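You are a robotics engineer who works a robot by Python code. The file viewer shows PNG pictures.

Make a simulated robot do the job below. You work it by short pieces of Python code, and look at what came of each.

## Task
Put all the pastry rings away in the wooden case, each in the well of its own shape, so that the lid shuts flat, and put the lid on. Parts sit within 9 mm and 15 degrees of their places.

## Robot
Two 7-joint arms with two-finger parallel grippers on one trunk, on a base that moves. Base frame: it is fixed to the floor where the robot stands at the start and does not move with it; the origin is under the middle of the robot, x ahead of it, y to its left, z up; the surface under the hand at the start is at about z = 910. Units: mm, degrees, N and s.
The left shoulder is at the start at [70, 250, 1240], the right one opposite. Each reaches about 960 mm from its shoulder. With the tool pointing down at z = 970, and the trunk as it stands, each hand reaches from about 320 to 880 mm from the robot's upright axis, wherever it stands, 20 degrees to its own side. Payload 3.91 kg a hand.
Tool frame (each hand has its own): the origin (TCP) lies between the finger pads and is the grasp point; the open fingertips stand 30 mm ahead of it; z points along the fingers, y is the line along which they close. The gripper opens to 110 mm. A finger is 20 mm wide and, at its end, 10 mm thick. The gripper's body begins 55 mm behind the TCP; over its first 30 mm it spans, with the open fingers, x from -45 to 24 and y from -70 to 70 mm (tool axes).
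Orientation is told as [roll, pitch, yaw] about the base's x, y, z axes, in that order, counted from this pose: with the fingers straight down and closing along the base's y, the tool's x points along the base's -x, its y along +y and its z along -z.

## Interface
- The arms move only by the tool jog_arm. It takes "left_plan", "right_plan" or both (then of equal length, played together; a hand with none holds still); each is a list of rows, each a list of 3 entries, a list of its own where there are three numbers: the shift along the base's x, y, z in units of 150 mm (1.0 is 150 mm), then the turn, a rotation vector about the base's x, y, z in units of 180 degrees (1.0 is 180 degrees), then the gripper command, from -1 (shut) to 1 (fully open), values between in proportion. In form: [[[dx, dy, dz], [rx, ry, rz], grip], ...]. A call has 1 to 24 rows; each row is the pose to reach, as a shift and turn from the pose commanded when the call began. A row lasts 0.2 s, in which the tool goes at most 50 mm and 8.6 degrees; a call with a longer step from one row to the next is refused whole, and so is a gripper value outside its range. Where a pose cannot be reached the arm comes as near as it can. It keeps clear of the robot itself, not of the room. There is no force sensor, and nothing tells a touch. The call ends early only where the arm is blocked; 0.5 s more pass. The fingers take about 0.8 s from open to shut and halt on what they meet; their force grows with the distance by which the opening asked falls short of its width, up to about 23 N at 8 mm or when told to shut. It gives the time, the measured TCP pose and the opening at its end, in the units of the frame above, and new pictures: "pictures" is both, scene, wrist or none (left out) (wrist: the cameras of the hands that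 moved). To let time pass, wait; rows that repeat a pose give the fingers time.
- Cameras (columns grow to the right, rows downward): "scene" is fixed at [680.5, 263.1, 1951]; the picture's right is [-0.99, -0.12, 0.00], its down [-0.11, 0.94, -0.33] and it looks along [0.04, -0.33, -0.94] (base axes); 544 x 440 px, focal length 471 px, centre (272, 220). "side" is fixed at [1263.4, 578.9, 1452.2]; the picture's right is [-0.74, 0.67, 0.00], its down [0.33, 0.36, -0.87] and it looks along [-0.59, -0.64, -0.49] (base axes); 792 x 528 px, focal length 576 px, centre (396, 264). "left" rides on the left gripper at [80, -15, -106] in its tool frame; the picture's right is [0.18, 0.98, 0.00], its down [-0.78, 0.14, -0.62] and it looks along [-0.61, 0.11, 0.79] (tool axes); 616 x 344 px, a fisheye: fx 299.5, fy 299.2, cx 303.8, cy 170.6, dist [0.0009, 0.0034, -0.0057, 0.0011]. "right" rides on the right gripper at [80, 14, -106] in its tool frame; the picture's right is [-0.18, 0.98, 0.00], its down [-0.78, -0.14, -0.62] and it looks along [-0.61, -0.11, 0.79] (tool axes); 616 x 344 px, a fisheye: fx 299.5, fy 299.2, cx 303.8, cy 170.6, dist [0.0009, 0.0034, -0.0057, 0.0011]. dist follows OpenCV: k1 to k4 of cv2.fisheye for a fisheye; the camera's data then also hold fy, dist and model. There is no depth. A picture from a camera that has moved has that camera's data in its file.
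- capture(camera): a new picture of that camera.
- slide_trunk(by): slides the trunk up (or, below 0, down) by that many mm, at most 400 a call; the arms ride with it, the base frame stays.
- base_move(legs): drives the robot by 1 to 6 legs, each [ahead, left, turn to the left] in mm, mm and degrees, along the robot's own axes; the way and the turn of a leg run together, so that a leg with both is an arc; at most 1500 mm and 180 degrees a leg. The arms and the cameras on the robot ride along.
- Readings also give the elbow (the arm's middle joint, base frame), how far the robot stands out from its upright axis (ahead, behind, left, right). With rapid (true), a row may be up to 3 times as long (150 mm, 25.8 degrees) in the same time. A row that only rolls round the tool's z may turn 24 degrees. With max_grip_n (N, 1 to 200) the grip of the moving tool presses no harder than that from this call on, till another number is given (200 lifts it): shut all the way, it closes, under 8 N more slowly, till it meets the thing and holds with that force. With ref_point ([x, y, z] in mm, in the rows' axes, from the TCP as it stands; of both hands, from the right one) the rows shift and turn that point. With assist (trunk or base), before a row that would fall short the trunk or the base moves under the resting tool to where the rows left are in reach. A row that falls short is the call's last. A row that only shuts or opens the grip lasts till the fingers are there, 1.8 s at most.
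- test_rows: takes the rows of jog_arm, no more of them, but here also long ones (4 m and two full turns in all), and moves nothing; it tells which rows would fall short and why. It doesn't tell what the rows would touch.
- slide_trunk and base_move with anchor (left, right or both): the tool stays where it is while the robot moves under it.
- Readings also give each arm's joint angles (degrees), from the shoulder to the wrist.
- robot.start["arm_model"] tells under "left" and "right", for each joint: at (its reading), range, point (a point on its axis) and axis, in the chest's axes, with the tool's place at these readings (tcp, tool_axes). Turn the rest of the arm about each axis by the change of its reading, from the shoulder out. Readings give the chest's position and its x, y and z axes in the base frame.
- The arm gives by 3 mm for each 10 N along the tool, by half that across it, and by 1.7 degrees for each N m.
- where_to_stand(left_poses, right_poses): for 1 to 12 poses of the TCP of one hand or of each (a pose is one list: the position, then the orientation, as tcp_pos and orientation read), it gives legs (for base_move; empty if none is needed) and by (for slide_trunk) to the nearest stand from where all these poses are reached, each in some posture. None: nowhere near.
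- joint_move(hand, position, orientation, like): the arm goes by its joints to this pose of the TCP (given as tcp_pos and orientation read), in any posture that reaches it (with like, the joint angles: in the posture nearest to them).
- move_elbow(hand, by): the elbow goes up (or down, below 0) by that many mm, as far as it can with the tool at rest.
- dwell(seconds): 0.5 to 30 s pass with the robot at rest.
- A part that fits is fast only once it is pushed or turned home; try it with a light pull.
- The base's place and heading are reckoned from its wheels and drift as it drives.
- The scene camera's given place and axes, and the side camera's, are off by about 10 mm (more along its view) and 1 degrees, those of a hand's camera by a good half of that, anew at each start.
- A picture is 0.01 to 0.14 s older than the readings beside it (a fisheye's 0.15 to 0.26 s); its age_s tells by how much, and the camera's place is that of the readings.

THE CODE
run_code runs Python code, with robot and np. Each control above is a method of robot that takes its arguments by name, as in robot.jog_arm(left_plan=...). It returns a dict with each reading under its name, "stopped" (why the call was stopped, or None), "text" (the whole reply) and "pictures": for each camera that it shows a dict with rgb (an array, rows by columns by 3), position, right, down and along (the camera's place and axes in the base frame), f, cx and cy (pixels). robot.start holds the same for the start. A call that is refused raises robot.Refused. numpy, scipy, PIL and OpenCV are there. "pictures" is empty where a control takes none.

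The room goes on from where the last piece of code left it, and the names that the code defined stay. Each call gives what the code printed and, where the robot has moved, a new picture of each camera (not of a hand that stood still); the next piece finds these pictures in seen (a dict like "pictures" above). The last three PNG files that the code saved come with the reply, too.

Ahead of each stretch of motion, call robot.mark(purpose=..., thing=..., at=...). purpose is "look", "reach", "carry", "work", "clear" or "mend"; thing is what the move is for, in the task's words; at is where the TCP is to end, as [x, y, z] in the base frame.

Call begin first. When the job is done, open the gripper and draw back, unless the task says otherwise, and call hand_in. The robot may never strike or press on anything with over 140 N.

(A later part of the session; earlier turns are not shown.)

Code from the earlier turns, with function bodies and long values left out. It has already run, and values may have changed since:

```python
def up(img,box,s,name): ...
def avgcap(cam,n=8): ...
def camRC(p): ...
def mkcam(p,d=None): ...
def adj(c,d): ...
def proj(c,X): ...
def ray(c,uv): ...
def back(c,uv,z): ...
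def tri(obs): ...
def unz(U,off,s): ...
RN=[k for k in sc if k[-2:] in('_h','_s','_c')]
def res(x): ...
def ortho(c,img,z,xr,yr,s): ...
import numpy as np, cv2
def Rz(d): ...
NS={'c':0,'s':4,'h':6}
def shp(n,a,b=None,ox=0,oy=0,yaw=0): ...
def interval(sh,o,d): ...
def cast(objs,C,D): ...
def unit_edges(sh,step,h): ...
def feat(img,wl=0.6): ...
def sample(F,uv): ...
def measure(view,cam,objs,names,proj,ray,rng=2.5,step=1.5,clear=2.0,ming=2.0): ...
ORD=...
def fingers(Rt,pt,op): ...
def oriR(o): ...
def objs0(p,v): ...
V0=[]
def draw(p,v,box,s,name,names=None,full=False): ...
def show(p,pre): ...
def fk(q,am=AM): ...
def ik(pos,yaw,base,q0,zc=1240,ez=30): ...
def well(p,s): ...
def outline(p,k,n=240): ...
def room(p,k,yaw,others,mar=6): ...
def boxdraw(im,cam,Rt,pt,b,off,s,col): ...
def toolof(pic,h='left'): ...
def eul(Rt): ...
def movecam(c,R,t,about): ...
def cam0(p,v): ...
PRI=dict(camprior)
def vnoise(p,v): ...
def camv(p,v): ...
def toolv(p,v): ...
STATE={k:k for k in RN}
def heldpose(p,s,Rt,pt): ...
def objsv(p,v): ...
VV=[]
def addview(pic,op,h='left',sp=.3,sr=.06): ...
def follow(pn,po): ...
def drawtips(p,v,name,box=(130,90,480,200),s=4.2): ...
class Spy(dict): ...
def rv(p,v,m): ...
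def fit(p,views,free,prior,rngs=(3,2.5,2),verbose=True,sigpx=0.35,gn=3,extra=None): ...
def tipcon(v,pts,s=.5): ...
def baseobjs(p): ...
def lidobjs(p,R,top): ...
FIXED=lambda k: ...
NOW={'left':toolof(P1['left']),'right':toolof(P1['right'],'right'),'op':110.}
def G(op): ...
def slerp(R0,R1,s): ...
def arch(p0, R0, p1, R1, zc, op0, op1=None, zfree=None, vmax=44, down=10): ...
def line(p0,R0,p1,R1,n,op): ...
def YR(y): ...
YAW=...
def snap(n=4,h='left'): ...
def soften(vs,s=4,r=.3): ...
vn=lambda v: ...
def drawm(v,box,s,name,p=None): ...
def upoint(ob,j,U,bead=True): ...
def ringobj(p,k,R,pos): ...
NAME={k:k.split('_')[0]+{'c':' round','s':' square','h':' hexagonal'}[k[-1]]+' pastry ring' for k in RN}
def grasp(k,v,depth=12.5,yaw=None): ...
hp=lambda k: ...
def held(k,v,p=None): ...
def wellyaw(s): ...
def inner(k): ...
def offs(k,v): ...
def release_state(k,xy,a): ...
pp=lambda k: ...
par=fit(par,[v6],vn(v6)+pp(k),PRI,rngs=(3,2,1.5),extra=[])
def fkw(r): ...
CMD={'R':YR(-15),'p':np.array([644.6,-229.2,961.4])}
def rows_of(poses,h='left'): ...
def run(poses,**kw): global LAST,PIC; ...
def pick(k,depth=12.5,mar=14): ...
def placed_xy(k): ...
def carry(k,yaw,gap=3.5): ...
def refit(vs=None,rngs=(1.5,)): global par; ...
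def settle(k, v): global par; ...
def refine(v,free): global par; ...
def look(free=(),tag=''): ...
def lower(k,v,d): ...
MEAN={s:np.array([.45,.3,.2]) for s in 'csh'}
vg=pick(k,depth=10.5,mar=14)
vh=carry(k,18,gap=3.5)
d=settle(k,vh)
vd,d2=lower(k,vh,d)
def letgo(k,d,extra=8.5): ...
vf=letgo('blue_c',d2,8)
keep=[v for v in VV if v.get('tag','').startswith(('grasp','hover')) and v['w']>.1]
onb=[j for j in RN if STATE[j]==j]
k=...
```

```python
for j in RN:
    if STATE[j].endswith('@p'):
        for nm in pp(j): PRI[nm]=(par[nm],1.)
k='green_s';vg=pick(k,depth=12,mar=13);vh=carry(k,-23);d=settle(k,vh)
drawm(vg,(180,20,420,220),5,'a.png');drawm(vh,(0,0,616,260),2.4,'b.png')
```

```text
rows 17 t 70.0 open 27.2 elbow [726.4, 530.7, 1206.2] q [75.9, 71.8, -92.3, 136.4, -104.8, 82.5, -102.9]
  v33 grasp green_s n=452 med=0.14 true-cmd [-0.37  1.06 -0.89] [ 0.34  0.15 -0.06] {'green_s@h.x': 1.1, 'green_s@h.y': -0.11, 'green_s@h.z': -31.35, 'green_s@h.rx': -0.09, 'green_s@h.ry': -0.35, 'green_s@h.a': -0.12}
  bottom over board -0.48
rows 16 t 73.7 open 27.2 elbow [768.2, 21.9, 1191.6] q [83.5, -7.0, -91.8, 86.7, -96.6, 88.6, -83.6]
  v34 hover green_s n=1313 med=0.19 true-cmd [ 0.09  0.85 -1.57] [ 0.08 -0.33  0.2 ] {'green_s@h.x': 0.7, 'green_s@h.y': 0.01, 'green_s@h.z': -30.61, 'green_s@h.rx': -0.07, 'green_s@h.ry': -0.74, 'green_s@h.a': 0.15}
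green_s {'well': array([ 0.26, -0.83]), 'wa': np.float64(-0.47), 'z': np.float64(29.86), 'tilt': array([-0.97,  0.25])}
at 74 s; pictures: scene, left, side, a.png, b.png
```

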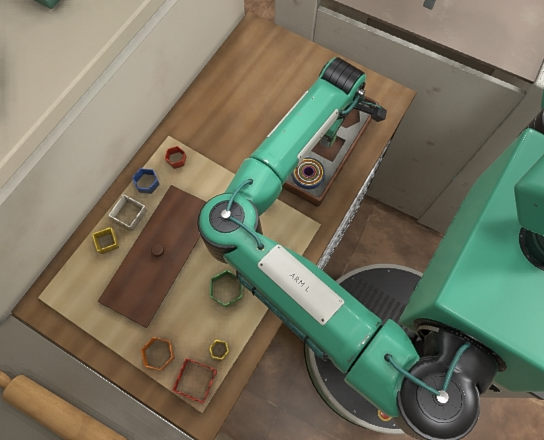

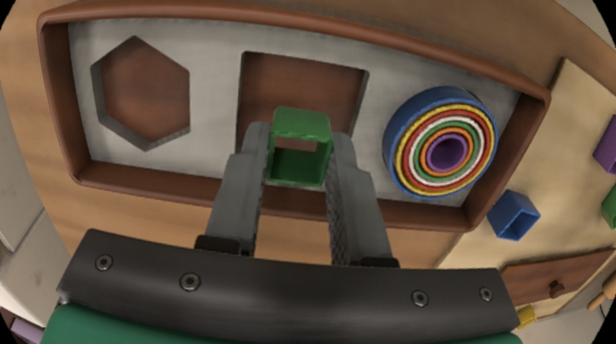

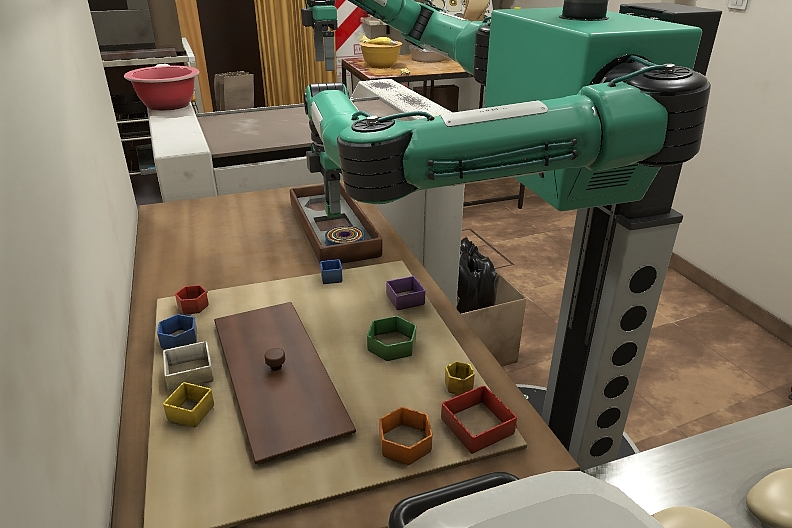

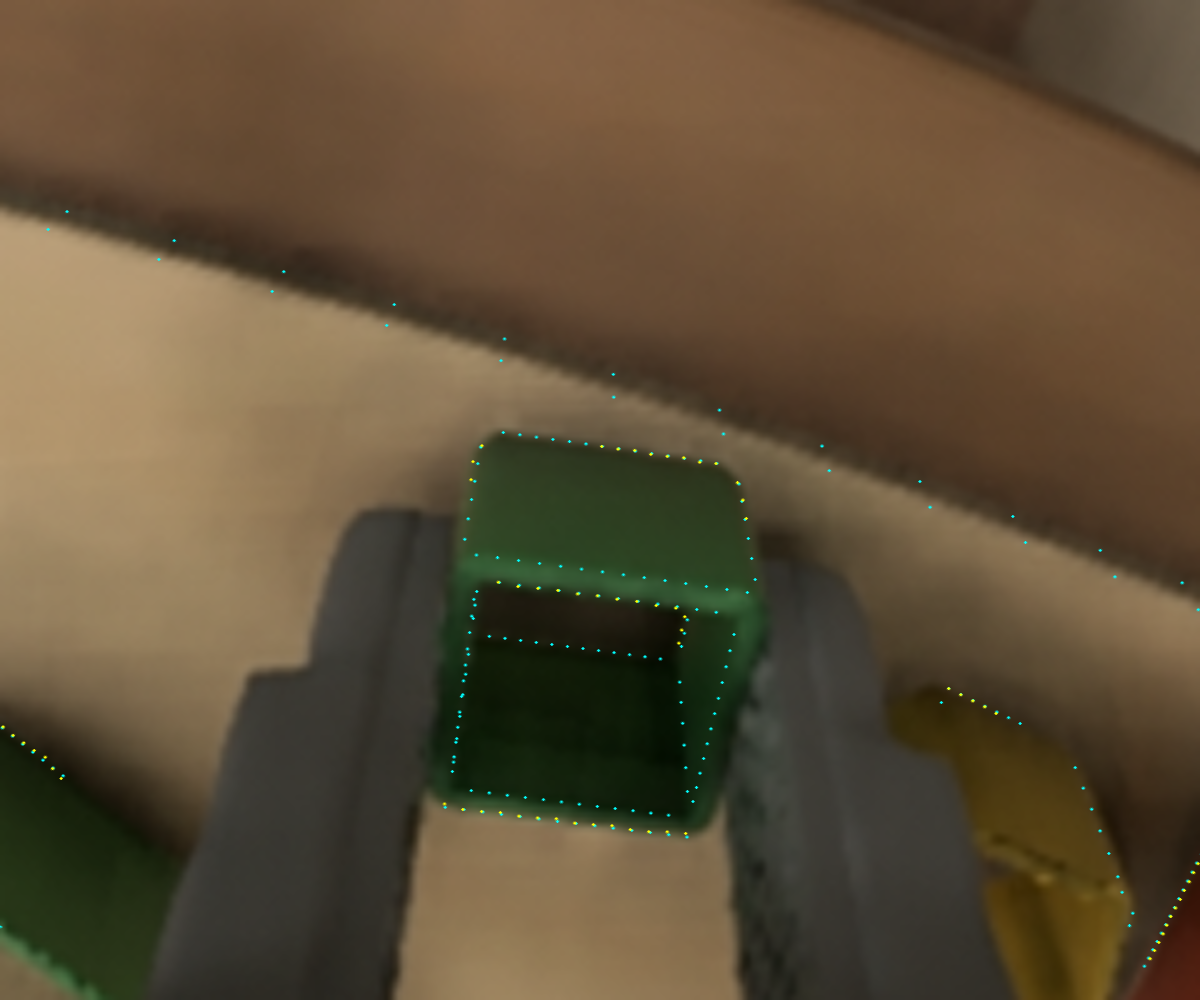

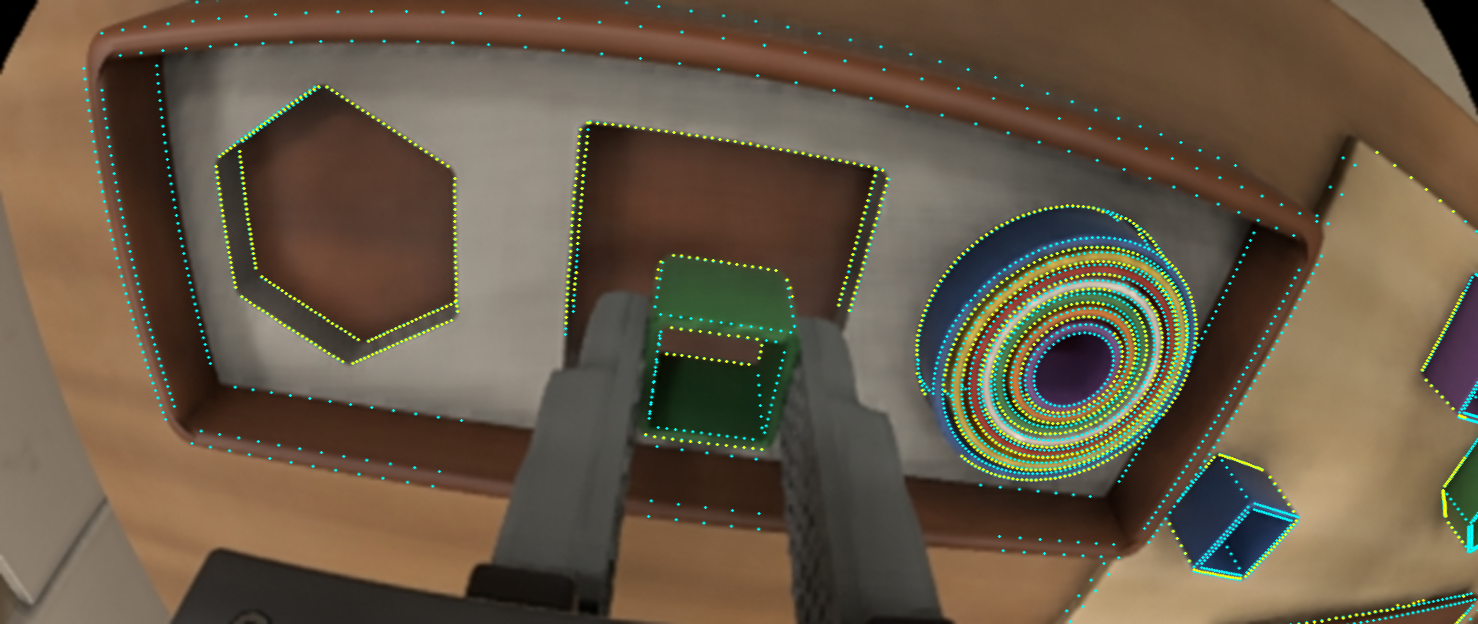

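```python
_refine=refine
def refine(v,free):
    kk=v['tag'].split()[-1]
    for j in RN:
        if v['state'][j].endswith('@p') and kk in RN and j not in(kk,inner(kk)): v['ow'][j]=.25 if j[-1]==kk[-1] else .1
    v['ow']['plate']=1.5
    _refine(v,free)
par=fit(par,[VV[32],vh],vn(VV[32])+vn(vh)+sum([pp(j) for j in ORD['c']],[]),PRI,rngs=(1.5,1.5),extra=[]);print({j:np.round(placed_xy(j)-well(par,'c'),2) for j in ORD['c']})
refine(vh,hp(k));d=settle(k,vh);print(np.median(abs(vh['_r'])))
def lower(k,v,d):
    R0,p0=CMD['R'],CMD['p'].copy();op=NOW['cmd'];h=par['h'];inn=inner(k)
    dev=(toolv(par,v)[1]-p0)-MEAN[k[-1]]     # part of the arm's present error that will fade
    e1,a1=(d['inn'],d['ia']) if inn else (d['well'],d['wa']);e2,a2=d['well'],d['wa'];gap=d['z']-h
    n=NS[k[-1]];off=np.linalg.norm(e1) if not n else max(abs(e1@(Rz(wellyaw(k[-1])+360/n*i)[:2,0])) for i in range(n))
    near=(off+abs(np.radians(a1))*PRI[k+'.d'][0]/2*(np.tan(np.pi/n) if n else 0)<1.1) or not inn
    e1=e1+.6*dev[:2];e2=e2+.8*dev[:2];Z=d['z']-.8*dev[2]+.5;g=gap-.6*dev[2]
    steps=[(g+8,.3),(g+16,1),(Z-5,1),(Z-1.2,1),(Z,1)] if near else [(min(g*.2,1),0),(g+6,0),(g+13,1),(Z-6,1),(Z-1.2,1),(Z,1)]
    pl=[(p0+np.r_[e1+(e2-e1)*f,-z],Rz(a1+(a2-a1)*f)@R0,op) for z,f in steps]
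    robot.mark(purpose='carry',thing=NAME[k],at=pl[-1][0].round().tolist())
    run(pl);hs=k+'@h';before={n:par[n] for n in hp(k)}
    PRI[hs+'.z']=(par[hs+'.z'],1.0);PRI[hs+'.ry']=(par[hs+'.ry'],1.5)
    v=look(hp(k)+(pp(inn) if inn else []),'down '+k)
    slip=max(abs(par[n]-before[n]) for n in before);d2=settle(k,v)
    d2['slip']=slip;d2['med']=np.median(abs(v['_r']));print('  slip',round(slip,2),'near',near);return v,d2
vd,d2=lower(k,vh,d);drawm(vd,(180,20,420,220),5,'a.png')
```

```text
v32 n=826 med=0.13 | v34 n=1316 med=0.16
{'purple_c': array([-0.35,  0.07]), 'orange_c': array([-0.84,  0.21]), 'green_c': array([-1.13, -0.29]), 'white_c': array([-0.48,  0.42]), 'red_c': array([-0.37,  1.21]), 'yellow_c': array([0.22, 0.49]), 'blue_c': array([-0.14, -0.36])}
green_s {'well': array([ 0.3 , -0.99]), 'wa': np.float64(-0.44), 'z': np.float64(30.25), 'tilt': array([-0.84,  0.21])}
0.1619449997329447
rows 5 t 74.8 open 27.2 elbow [765.5, 26.3, 1175.6] q [81.4, -7.2, -94.0, 85.5, -98.4, 86.5, -84.8]
  v35 down green_s n=1122 med=0.14 true-cmd [1.01 0.92 0.17] [ 0.15 -0.1   0.08] {'green_s@h.x': 0.74, 'green_s@h.y': -0.11, 'green_s@h.z': -30.42, 'green_s@h.rx': -0.06, 'green_s@h.ry': -0.53, 'green_s@h.a': 0.07}
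green_s {'well': array([-0.56, -0.36]), 'wa': np.float64(0.2), 'z': np.float64(-0.1), 'tilt': array([-0.66,  0.15])}
  slip 0.32 near True
at 75 s; pictures: scene, left, side, a.png
```

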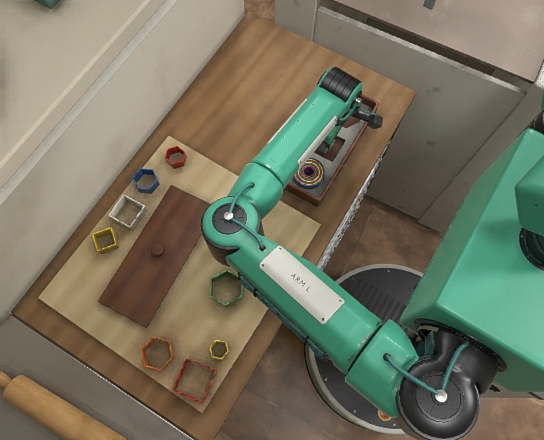

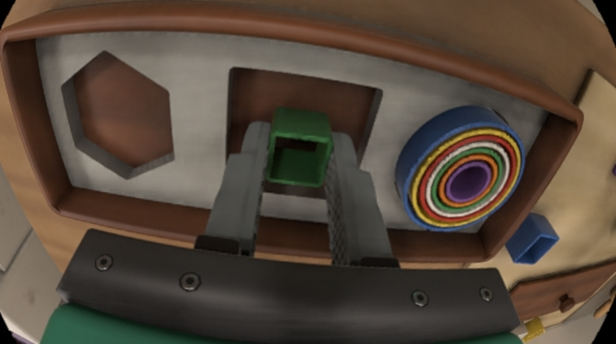

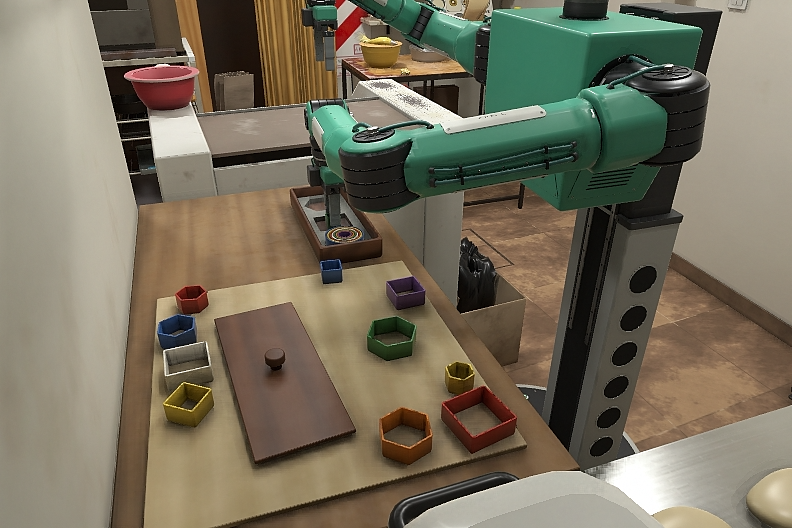

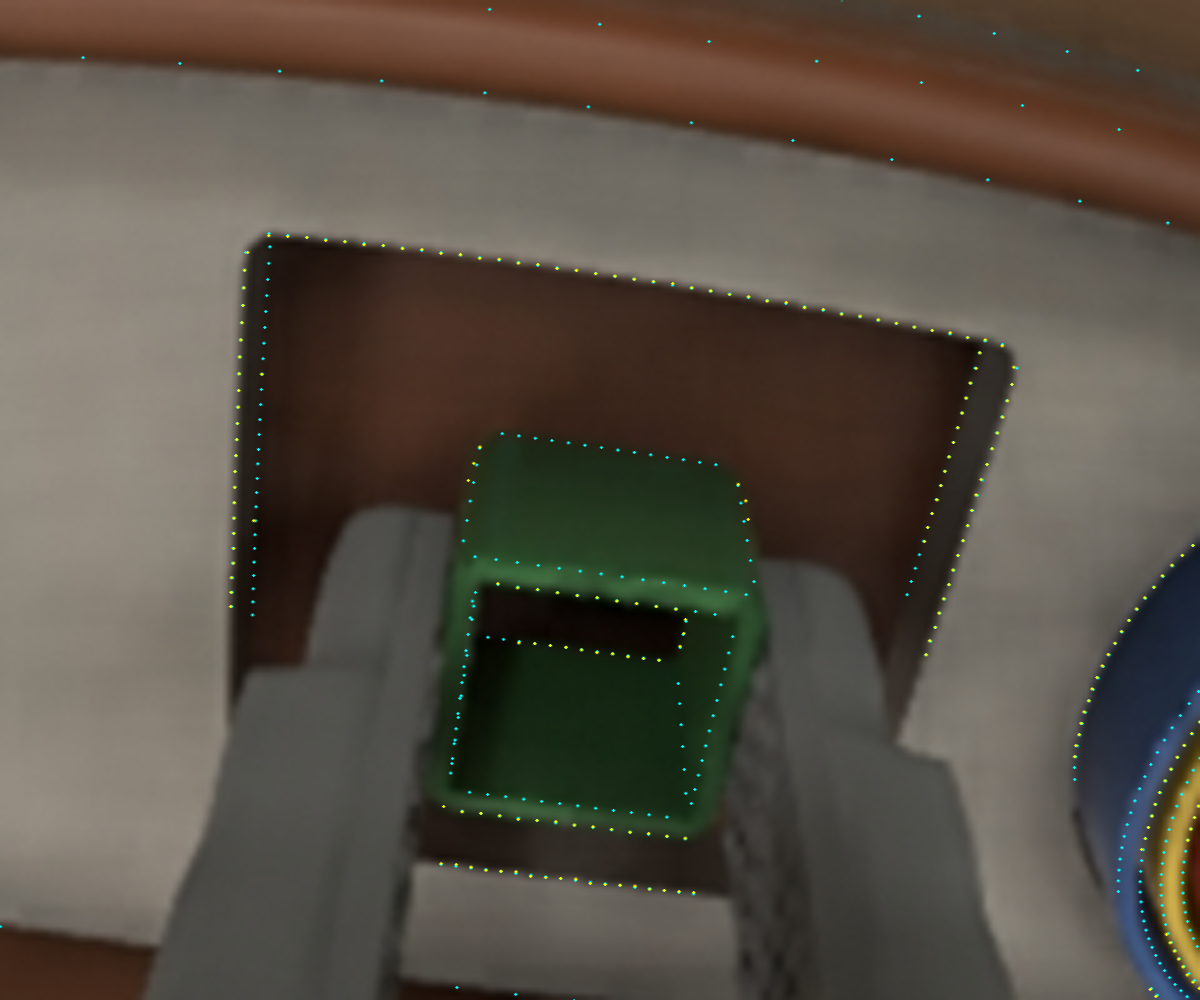

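```python
def pick(k,depth=11,mar=14):
    n=NS[k[-1]];yaw=YAW[k]
    if n: yaw+=(par[k+'.a']-90-yaw+180/n)%(360/n)-180/n
    d=PRI[k+'.d'][0];tgt=np.array([par[k+'.x'],par[k+'.y'],par['zb']+par['h']-depth+30])-[.1,.6,-1];R1=YR(yaw)
    pl=arch(CMD['p'],CMD['R'],tgt,R1,1018,NOW['cmd'],d+mar,zfree=988,down=26)
    NOW['cmd']=d-4
    robot.mark(purpose='reach',thing=NAME[k],at=tgt.round().tolist())
    run(pl+[(tgt,R1,d+mar),(tgt,R1,NOW['cmd'])])
    hs=k+'@h';STATE[k]=hs;a=round((par[k+'.a']-yaw)/30)*30.
    for nm,val,sd in(('x',0,1.5),('y',.1,.12),('z',par['zb']+par['h']/2-tgt[2]+1,1),('a',a,.5),('rx',-.3,.2),('ry',0,.6)): par[f'{hs}.{nm}']=val;PRI[f'{hs}.{nm}']=(val,sd)
    v=look(hp(k),'grasp '+k)
    R,c=held(k,v);print('  bottom over board',round(c[2]-par['h']/2-par['zb'],2))
    assert d-1<NOW['op']<d+3,'odd opening'
    z=par['zb']+par['h']/2-toolv(par,v)[1][2];PRI[hs+'.z']=(z,.3)
    return v
vf=letgo('green_s',d2);drawm(vf,(200,40,400,210),5,'c.png')
k='blue_s';vg=pick(k);vh=carry(k,-23,gap=4);d=settle(k,vh)
drawm(vh,(180,20,420,220),5,'b.png')
```

```text
rows 1 t 76.0 open 34.2 elbow [763.8, 23.6, 1175.9] q [81.2, -7.2, -94.1, 85.4, -98.5, 86.4, -84.8]
  v36 free green_s n=1126 med=0.15 true-cmd [ 1.69  1.4  -3.4 ] [0.23 0.04 0.07] {'green_s@p.x': 609.17, 'green_s@p.y': -314.14, 'green_s@p.a': -23.47}
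  off centre [0.4  0.62] -0.52
rows 12 t 79.0 open 35.1 elbow [834.7, 214.9, 1188.7] q [82.2, 22.2, -93.4, 104.9, -98.6, 85.8, -102.3]
  v37 grasp blue_s n=865 med=0.18 true-cmd [ 0.08  0.3  -1.93] [0.04 0.03 0.18] {'blue_s@h.x': -0.54, 'blue_s@h.y': 0.07, 'blue_s@h.z': -31.67, 'blue_s@h.rx': -0.27, 'blue_s@h.ry': 0.18, 'blue_s@h.a': -0.07}
  bottom over board 0.16
rows 10 t 81.4 open 35.1 elbow [764.5, 22.2, 1194.0] q [84.0, -7.3, -92.1, 85.8, -95.8, 88.5, -84.9]
  v38 hover blue_s n=1307 med=0.15 true-cmd [ 0.22 -0.4   0.23] [ 0.42 -0.04 -0.21] {'blue_s@h.x': -0.61, 'blue_s@h.y': 0.19, 'blue_s@h.z': -31.13, 'blue_s@h.rx': -0.25, 'blue_s@h.ry': -0.08, 'blue_s@h.a': -0.15}
blue_s {'well': array([-0.44, -0.32]), 'wa': np.float64(0.56), 'z': np.float64(31.75), 'tilt': array([-0.05, -0.17]), 'inn': array([-0.03,  0.3 ]), 'ia': np.float64(0.05)}
at 81 s; pictures: scene, left, side, c.png, b.png
```

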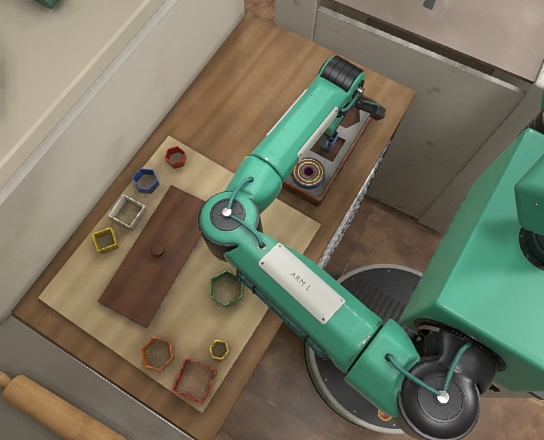

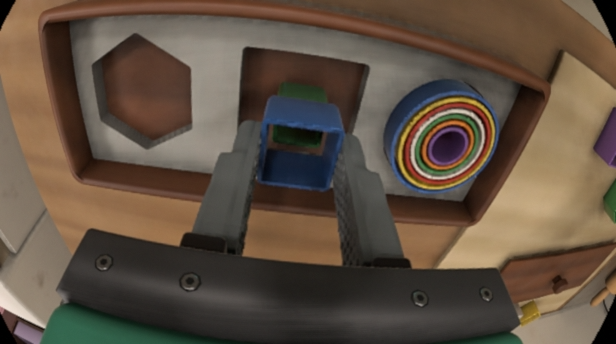

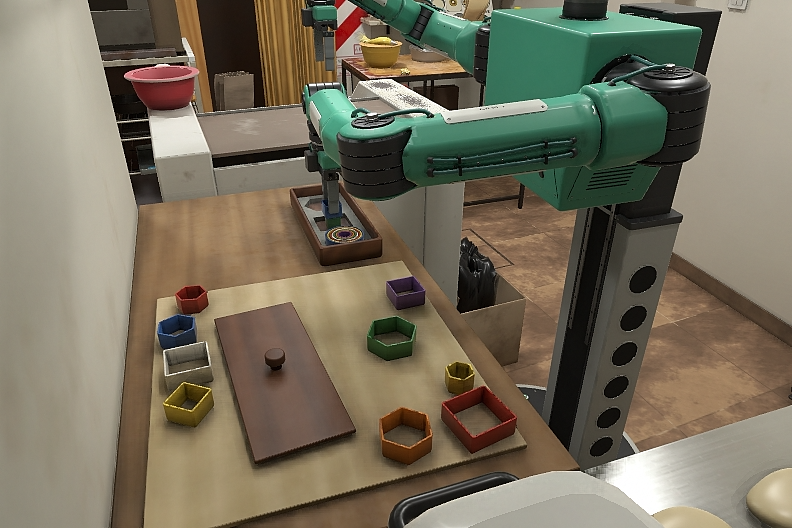

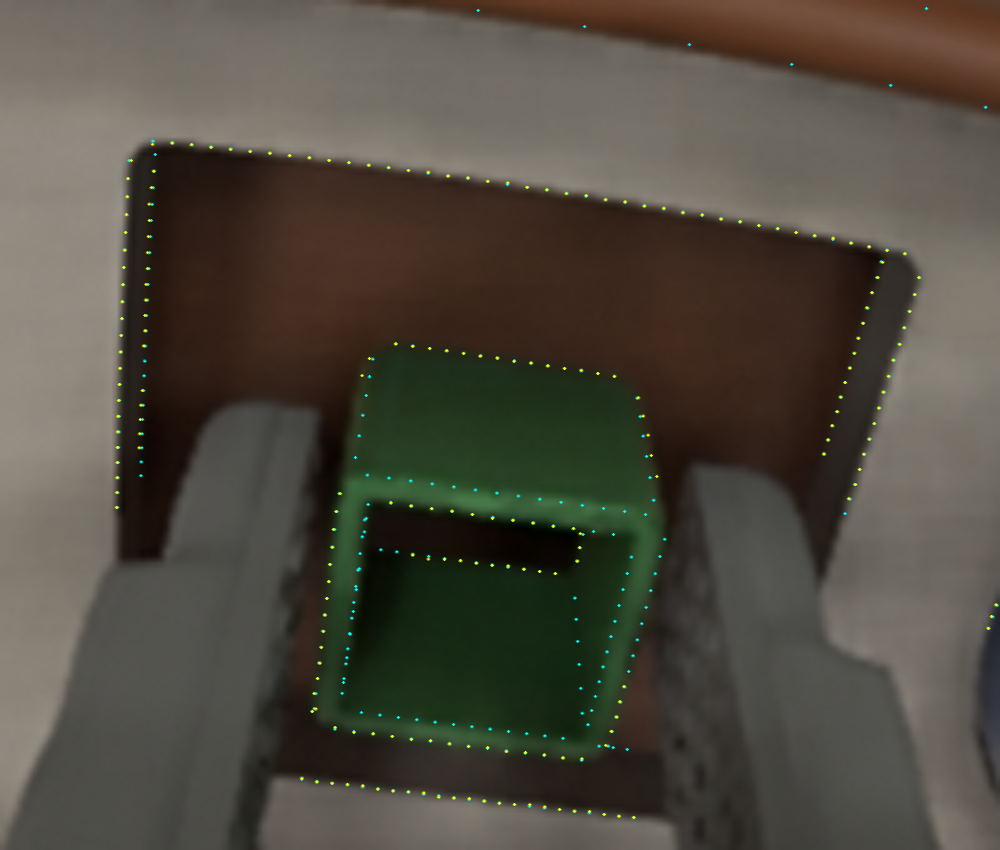

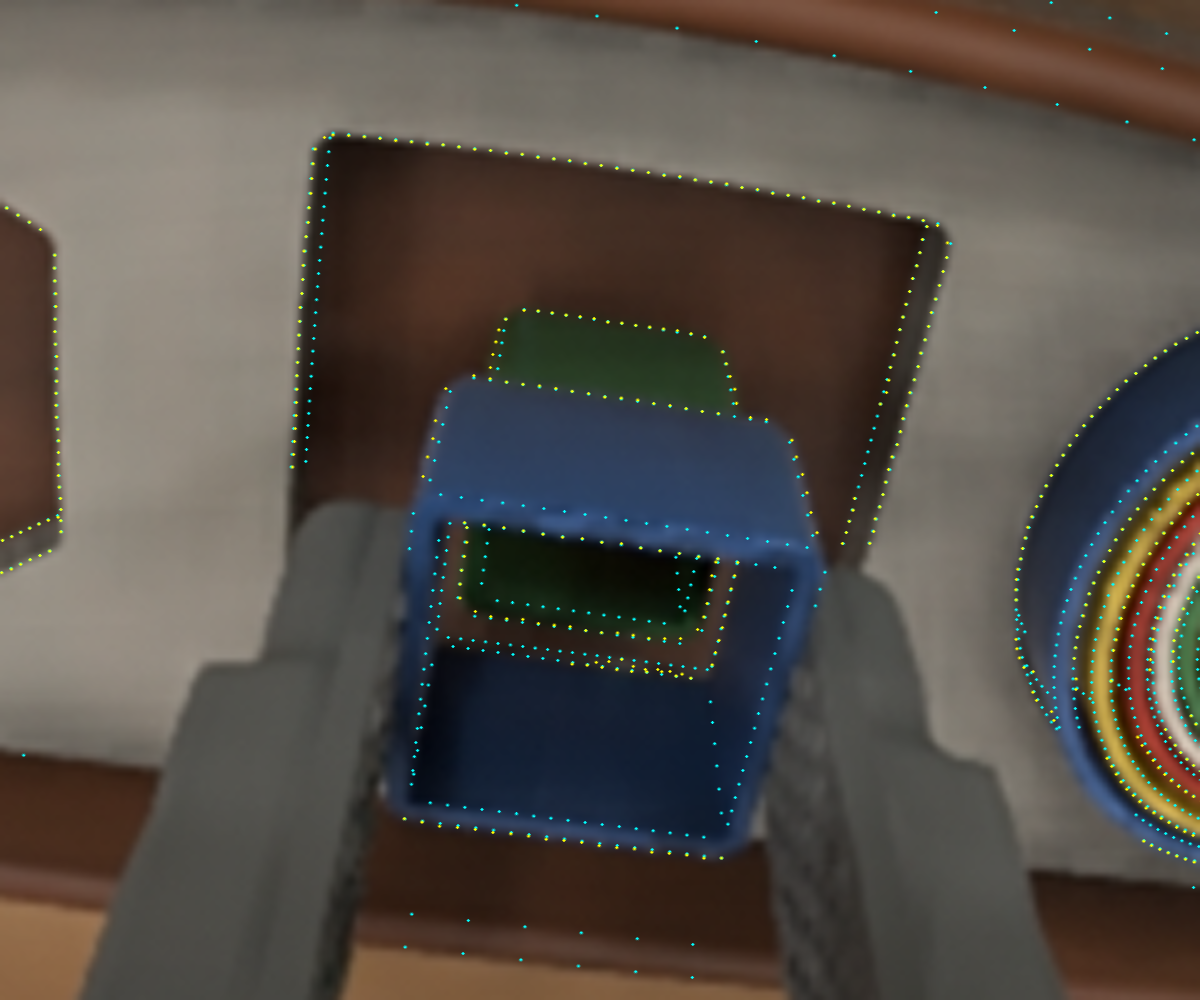

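```python
def put(k,vh,d,extra=8.5):
    vd,d2=lower(k,vh,d);drawm(vd,(170,10,430,230),4.5,'a.png')
    assert d2['slip']<1.4 and d2['z']<4.5 and d2['med']<.22 and np.linalg.norm(d2['well'])<2.5,'check before letting go'
    vf=letgo(k,d2,extra);drawm(vf,(170,10,430,230),4.5,'a.png');return vf
def fetch(k,yaw=-23,**kw):
    vg=pick(k,**kw);vh=carry(k,yaw,gap=4);d=settle(k,vh);drawm(vh,(170,10,430,230),4.5,'b.png');return vh,d
put(k,vh,d)
k='yellow_s';vh,d=fetch(k)
```

```text
rows 5 t 82.6 open 35.1 elbow [761.9, 23.7, 1177.0] q [81.9, -7.3, -94.3, 85.4, -98.0, 86.1, -84.0]
  v39 down blue_s n=1133 med=0.12 true-cmd [-0.22  0.39  0.81] [ 0.19 -0.06  0.07] {'blue_s@h.x': -0.75, 'blue_s@h.y': 0.13, 'blue_s@h.z': -30.89, 'blue_s@h.rx': -0.32, 'blue_s@h.ry': -0.11, 'blue_s@h.a': -0.02, 'green_s@p.x': 608.98, 'green_s@p.y': -314.36, 'green_s@p.a': -22.98}
blue_s {'well': array([ 0.8 , -0.02]), 'wa': np.float64(-0.35), 'z': np.float64(0.39), 'tilt': array([-0.05,  0.16]), 'inn': array([1.02, 0.39]), 'ia': np.float64(-0.38)}
  slip 0.59 near True
rows 1 t 83.3 open 41.9 elbow [763.4, 23.7, 1178.0] q [81.7, -7.3, -94.4, 85.4, -98.0, 86.0, -84.0]
  v40 free blue_s n=1130 med=0.12 true-cmd [-0.84  0.96 -1.64] [ 0.09 -0.01  0.1 ] {'blue_s@p.x': 608.05, 'blue_s@p.y': -314.83, 'blue_s@p.a': -22.28, 'green_s@p.x': 608.99, 'green_s@p.y': -314.35, 'green_s@p.a': -22.93}
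  off centre [-0.72 -0.07] 0.68
rows 20 t 88.2 open 43.4 elbow [839.4, 287.7, 1189.5] q [82.5, 32.6, -88.6, 60.7, -94.4, 84.5, -97.2]
  v41 grasp yellow_s n=426 med=0.18 true-cmd [-0.98 -0.38 -0.61] [ 0.4  -0.18  0.08] {'yellow_s@h.x': 0.53, 'yellow_s@h.y': 0.01, 'yellow_s@h.z': -32.83, 'yellow_s@h.rx': -0.38, 'yellow_s@h.ry': 0.14, 'yellow_s@h.a': -0.43}
  bottom over board 0.32
rows 18 t 92.3 open 43.4 elbow [764.6, 27.5, 1197.8] q [84.0, -6.9, -92.2, 86.9, -96.2, 87.6, -83.0]
  v42 hover yellow_s n=1242 med=0.15 true-cmd [0.54 1.32 0.63] [-0.34 -0.18  0.34] {'yellow_s@h.x': -1.54, 'yellow_s@h.y': -0.12, 'yellow_s@h.z': -33.39, 'yellow_s@h.rx': -0.25, 'yellow_s@h.ry': -0.69, 'yellow_s@h.a': 0.77}
yellow_s {'well': array([ 2.29, -1.29]), 'wa': np.float64(-1.96), 'z': np.float64(31.51), 'tilt': array([-0.74,  0.83]), 'inn': array([ 1.57, -1.37]), 'ia': np.float64(-1.29)}
at 92 s; pictures: scene, left, side, a.png, b.png
```

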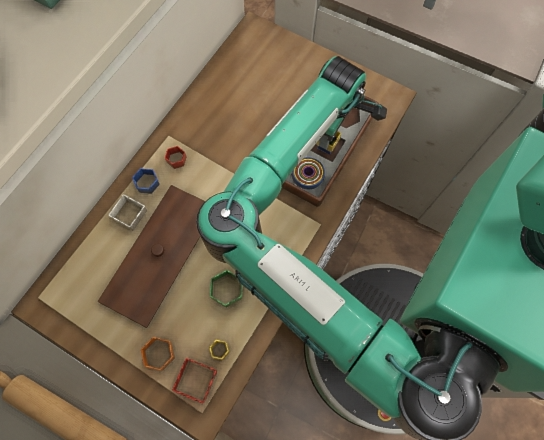

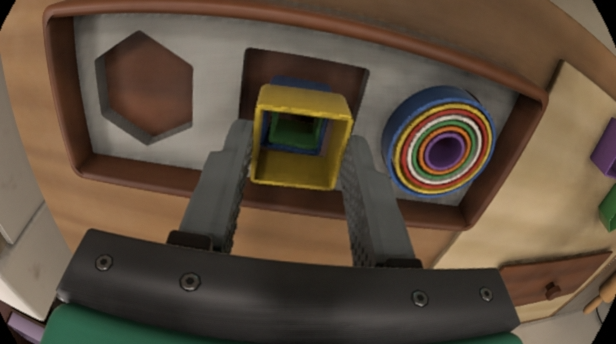

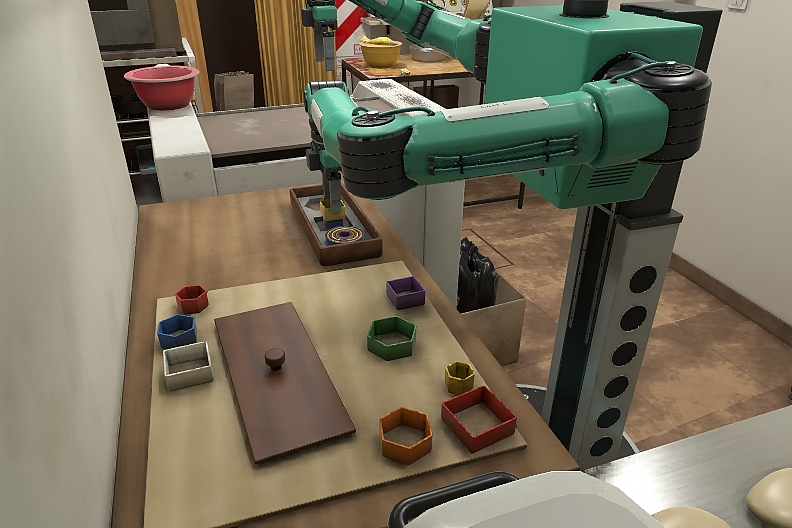

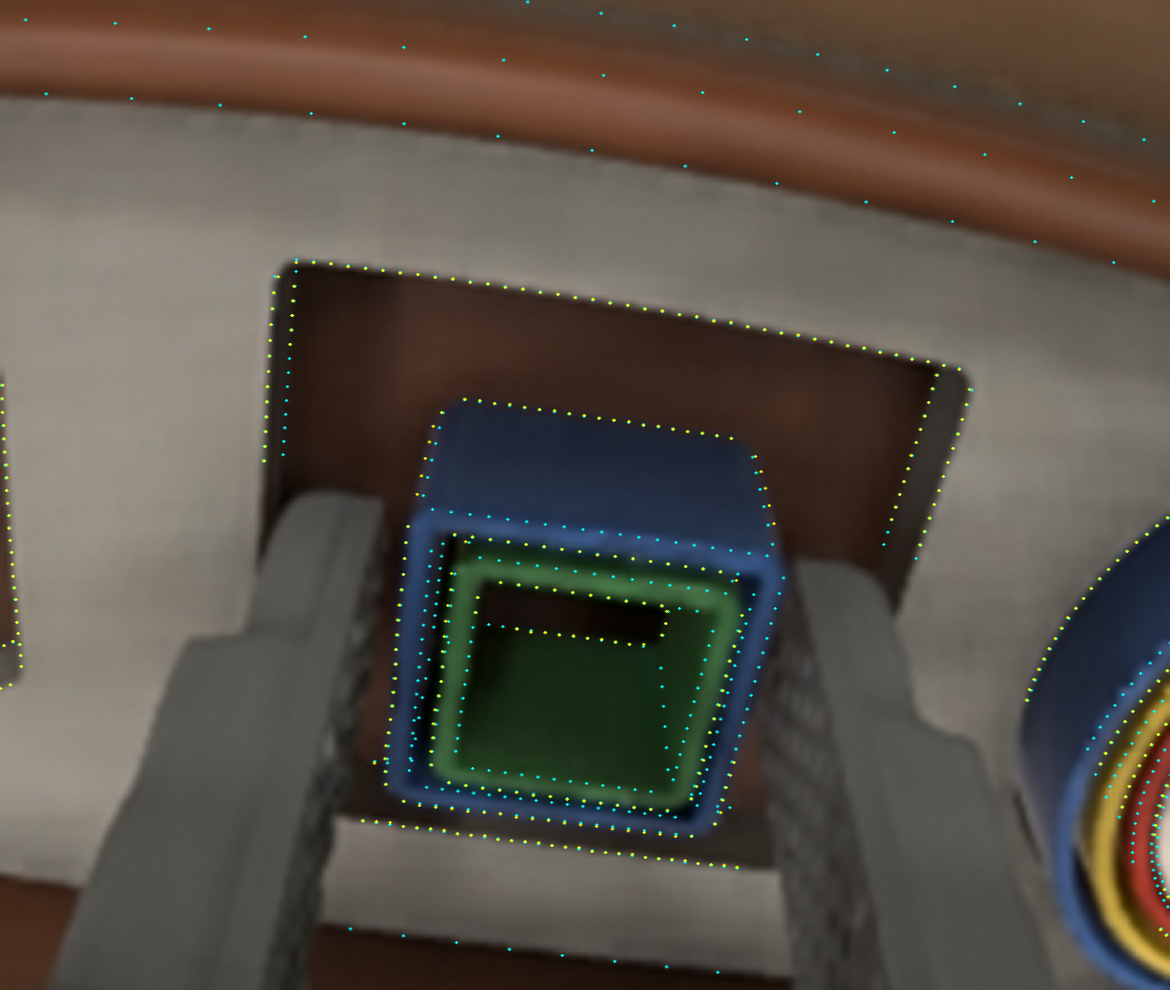

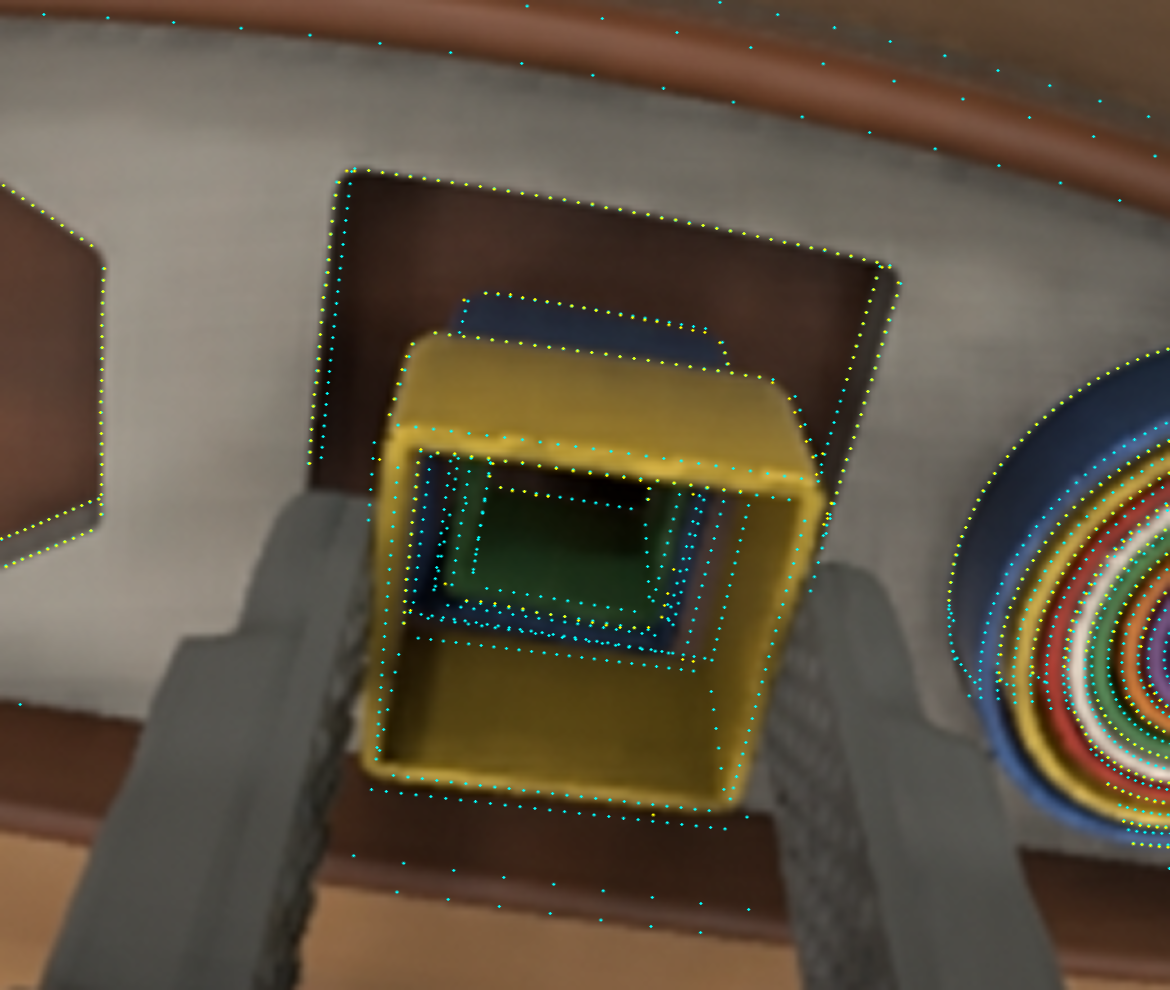

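```python
a,b=VV[41]['img'],VV[42]['img']
up(np.hstack([a[60:220,220:380],b[60:220,220:380]]),(0,0,320,160),4.6,'a.png')
hs=k+'@h';P_=dict(PRI);P_[hs+'.ry']=(0,8);P_[hs+'.x']=(0,4);P_[hs+'.z']=(-33,2);P_[hs+'.rx']=(-.3,1)
for x0,z0,ry in[(-1.5,-33,-3),(-1.5,-33,3),(0,-35,0),(-1,-34.5,4),(-1,-34.5,-4)]:
    q=dict(par);q.update({hs+'.x':x0,hs+'.z':z0,hs+'.ry':ry,hs+'.a':0,hs+'.y':.1})
    q=fit(q,[vh],hp(k),P_,rngs=(5,4,3,2,1.5),extra=[],verbose=False)
    m=np.concatenate([np.full(len(e['U']),e['k']==k) for e in vh['_M']]);print({n:round(q[n],2) for n in hp(k)},m.sum(),np.round(np.percentile(abs(vh['_r'][m]),[50,90]),2))
drawm(vh,(220,60,380,220),7,'b.png',q)
```

```text
{'yellow_s@h.x': np.float64(0.2), 'yellow_s@h.y': np.float64(-0.09), 'yellow_s@h.z': np.float64(-37.64), 'yellow_s@h.rx': np.float64(-1.5), 'yellow_s@h.ry': np.float64(0.3), 'yellow_s@h.a': np.float64(0.15)} 127 [0.19 0.44]
{'yellow_s@h.x': np.float64(0.2), 'yellow_s@h.y': np.float64(-0.09), 'yellow_s@h.z': np.float64(-37.64), 'yellow_s@h.rx': np.float64(-1.5), 'yellow_s@h.ry': np.float64(0.3), 'yellow_s@h.a': np.float64(0.14)} 126 [0.18 0.44]
{'yellow_s@h.x': np.float64(0.2), 'yellow_s@h.y': np.float64(-0.09), 'yellow_s@h.z': np.float64(-37.64), 'yellow_s@h.rx': np.float64(-1.5), 'yellow_s@h.ry': np.float64(0.3), 'yellow_s@h.a': np.float64(0.15)} 127 [0.19 0.43]
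{'yellow_s@h.x': np.float64(0.2), 'yellow_s@h.y': np.float64(-0.09), 'yellow_s@h.z': np.float64(-37.64), 'yellow_s@h.rx': np.float64(-1.5), 'yellow_s@h.ry': np.float64(0.3), 'yellow_s@h.a': np.float64(0.14)} 127 [0.18 0.43]
{'yellow_s@h.x': np.float64(0.2), 'yellow_s@h.y': np.float64(-0.09), 'yellow_s@h.z': np.float64(-37.64), 'yellow_s@h.rx': np.float64(-1.52), 'yellow_s@h.ry': np.float64(0.3), 'yellow_s@h.a': np.float64(0.14)} 126 [0.18 0.44]
at 92 s; pictures: a.png, b.png
```

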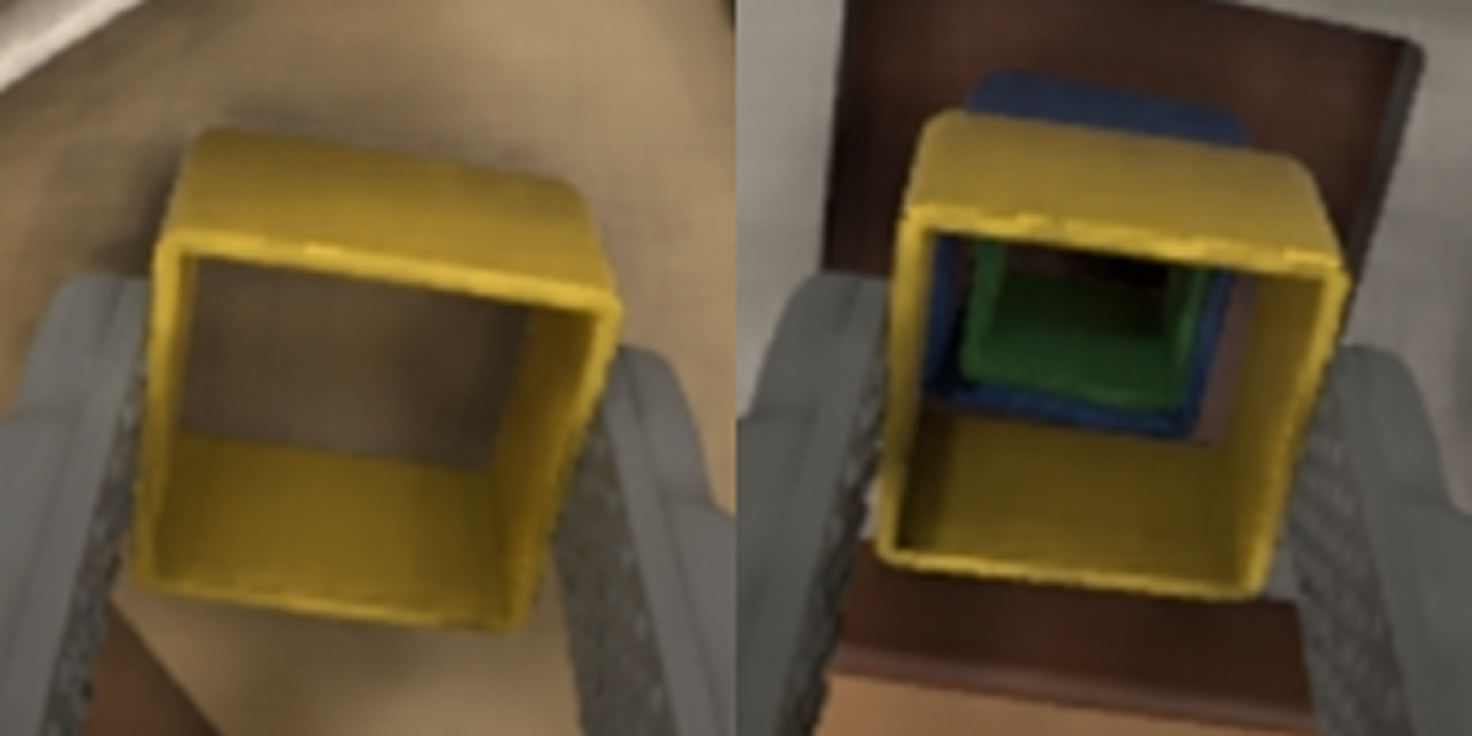

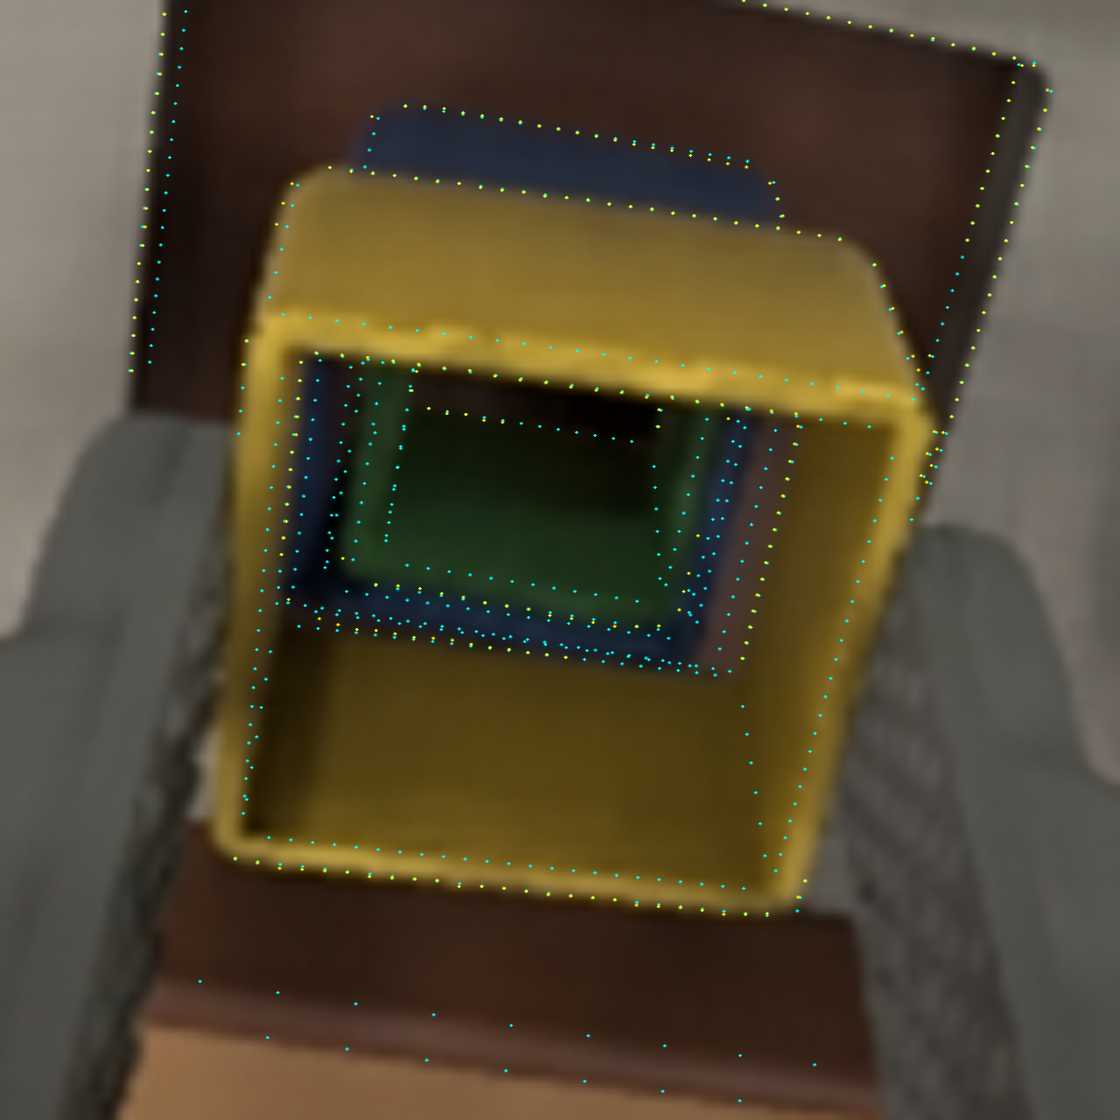

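```python
par=q;PRI[hs+'.z']=(-37.6,1.5);PRI[hs+'.rx']=(-1,1);PRI[hs+'.ry']=(0,2);PRI[hs+'.x']=(0,3);PRI[hs+'.y']=(.1,.3)
PIC=snap(8);vh2=look(hp(k)+pp('blue_s')+pp('green_s'),'hover '+k)
print(offs(k,vh2)['z'],{j:(np.round(placed_xy(j)-well(par,'s'),2),round(par[STATE[j]+'.a']-wellyaw('s'),2)) for j in('green_s','blue_s')})
vv=dict(vh2);vv['img']=(255*(vh2['img']/255.)**.6).astype(np.uint8)
drawm(vv,(235,65,365,200),9,'b.png');up(vv['img'],(235,65,365,200),9,'a.png')
sd_=avgcap('side',3);rr=avgcap('right',4);up(np.hstack([cv2.resize(sd_['rgb'][180:260,290:390],(800,640),interpolation=cv2.INTER_CUBIC),cv2.resize(rr['rgb'][15:95,460:560],(800,640),interpolation=cv2.INTER_CUBIC)]),(0,0,1600,640),.9,'c.png')
```

```text
v43 hover yellow_s n=1316 med=0.15 true-cmd [0.54 1.32 0.63] [-0.34 -0.18  0.34] {'yellow_s@h.x': 0.17, 'yellow_s@h.y': -0.19, 'yellow_s@h.z': -37.57, 'yellow_s@h.rx': -1.51, 'yellow_s@h.ry': 0.3, 'yellow_s@h.a': 0.13, 'blue_s@p.x': 607.58, 'blue_s@p.y': -316.21, 'blue_s@p.a': -23.12, 'green_s@p.x': 608.58, 'green_s@p.y': -315.29, 'green_s@p.a': -23.4}
yellow_s {'well': array([ 1.01, -0.36]), 'wa': np.float64(-1.31), 'z': np.float64(27.22), 'tilt': array([0.65, 1.63]), 'inn': array([-0.18, -1.81]), 'ia': np.float64(-1.48)}
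27.221499085455548 {'green_s': (array([-0.19, -0.52]), np.float64(-0.45)), 'blue_s': (array([-1.18, -1.45]), np.float64(-0.17))}
side noise 0.54100424 
right noise 6.782008
at 92 s; pictures: b.png, a.png, c.png
```

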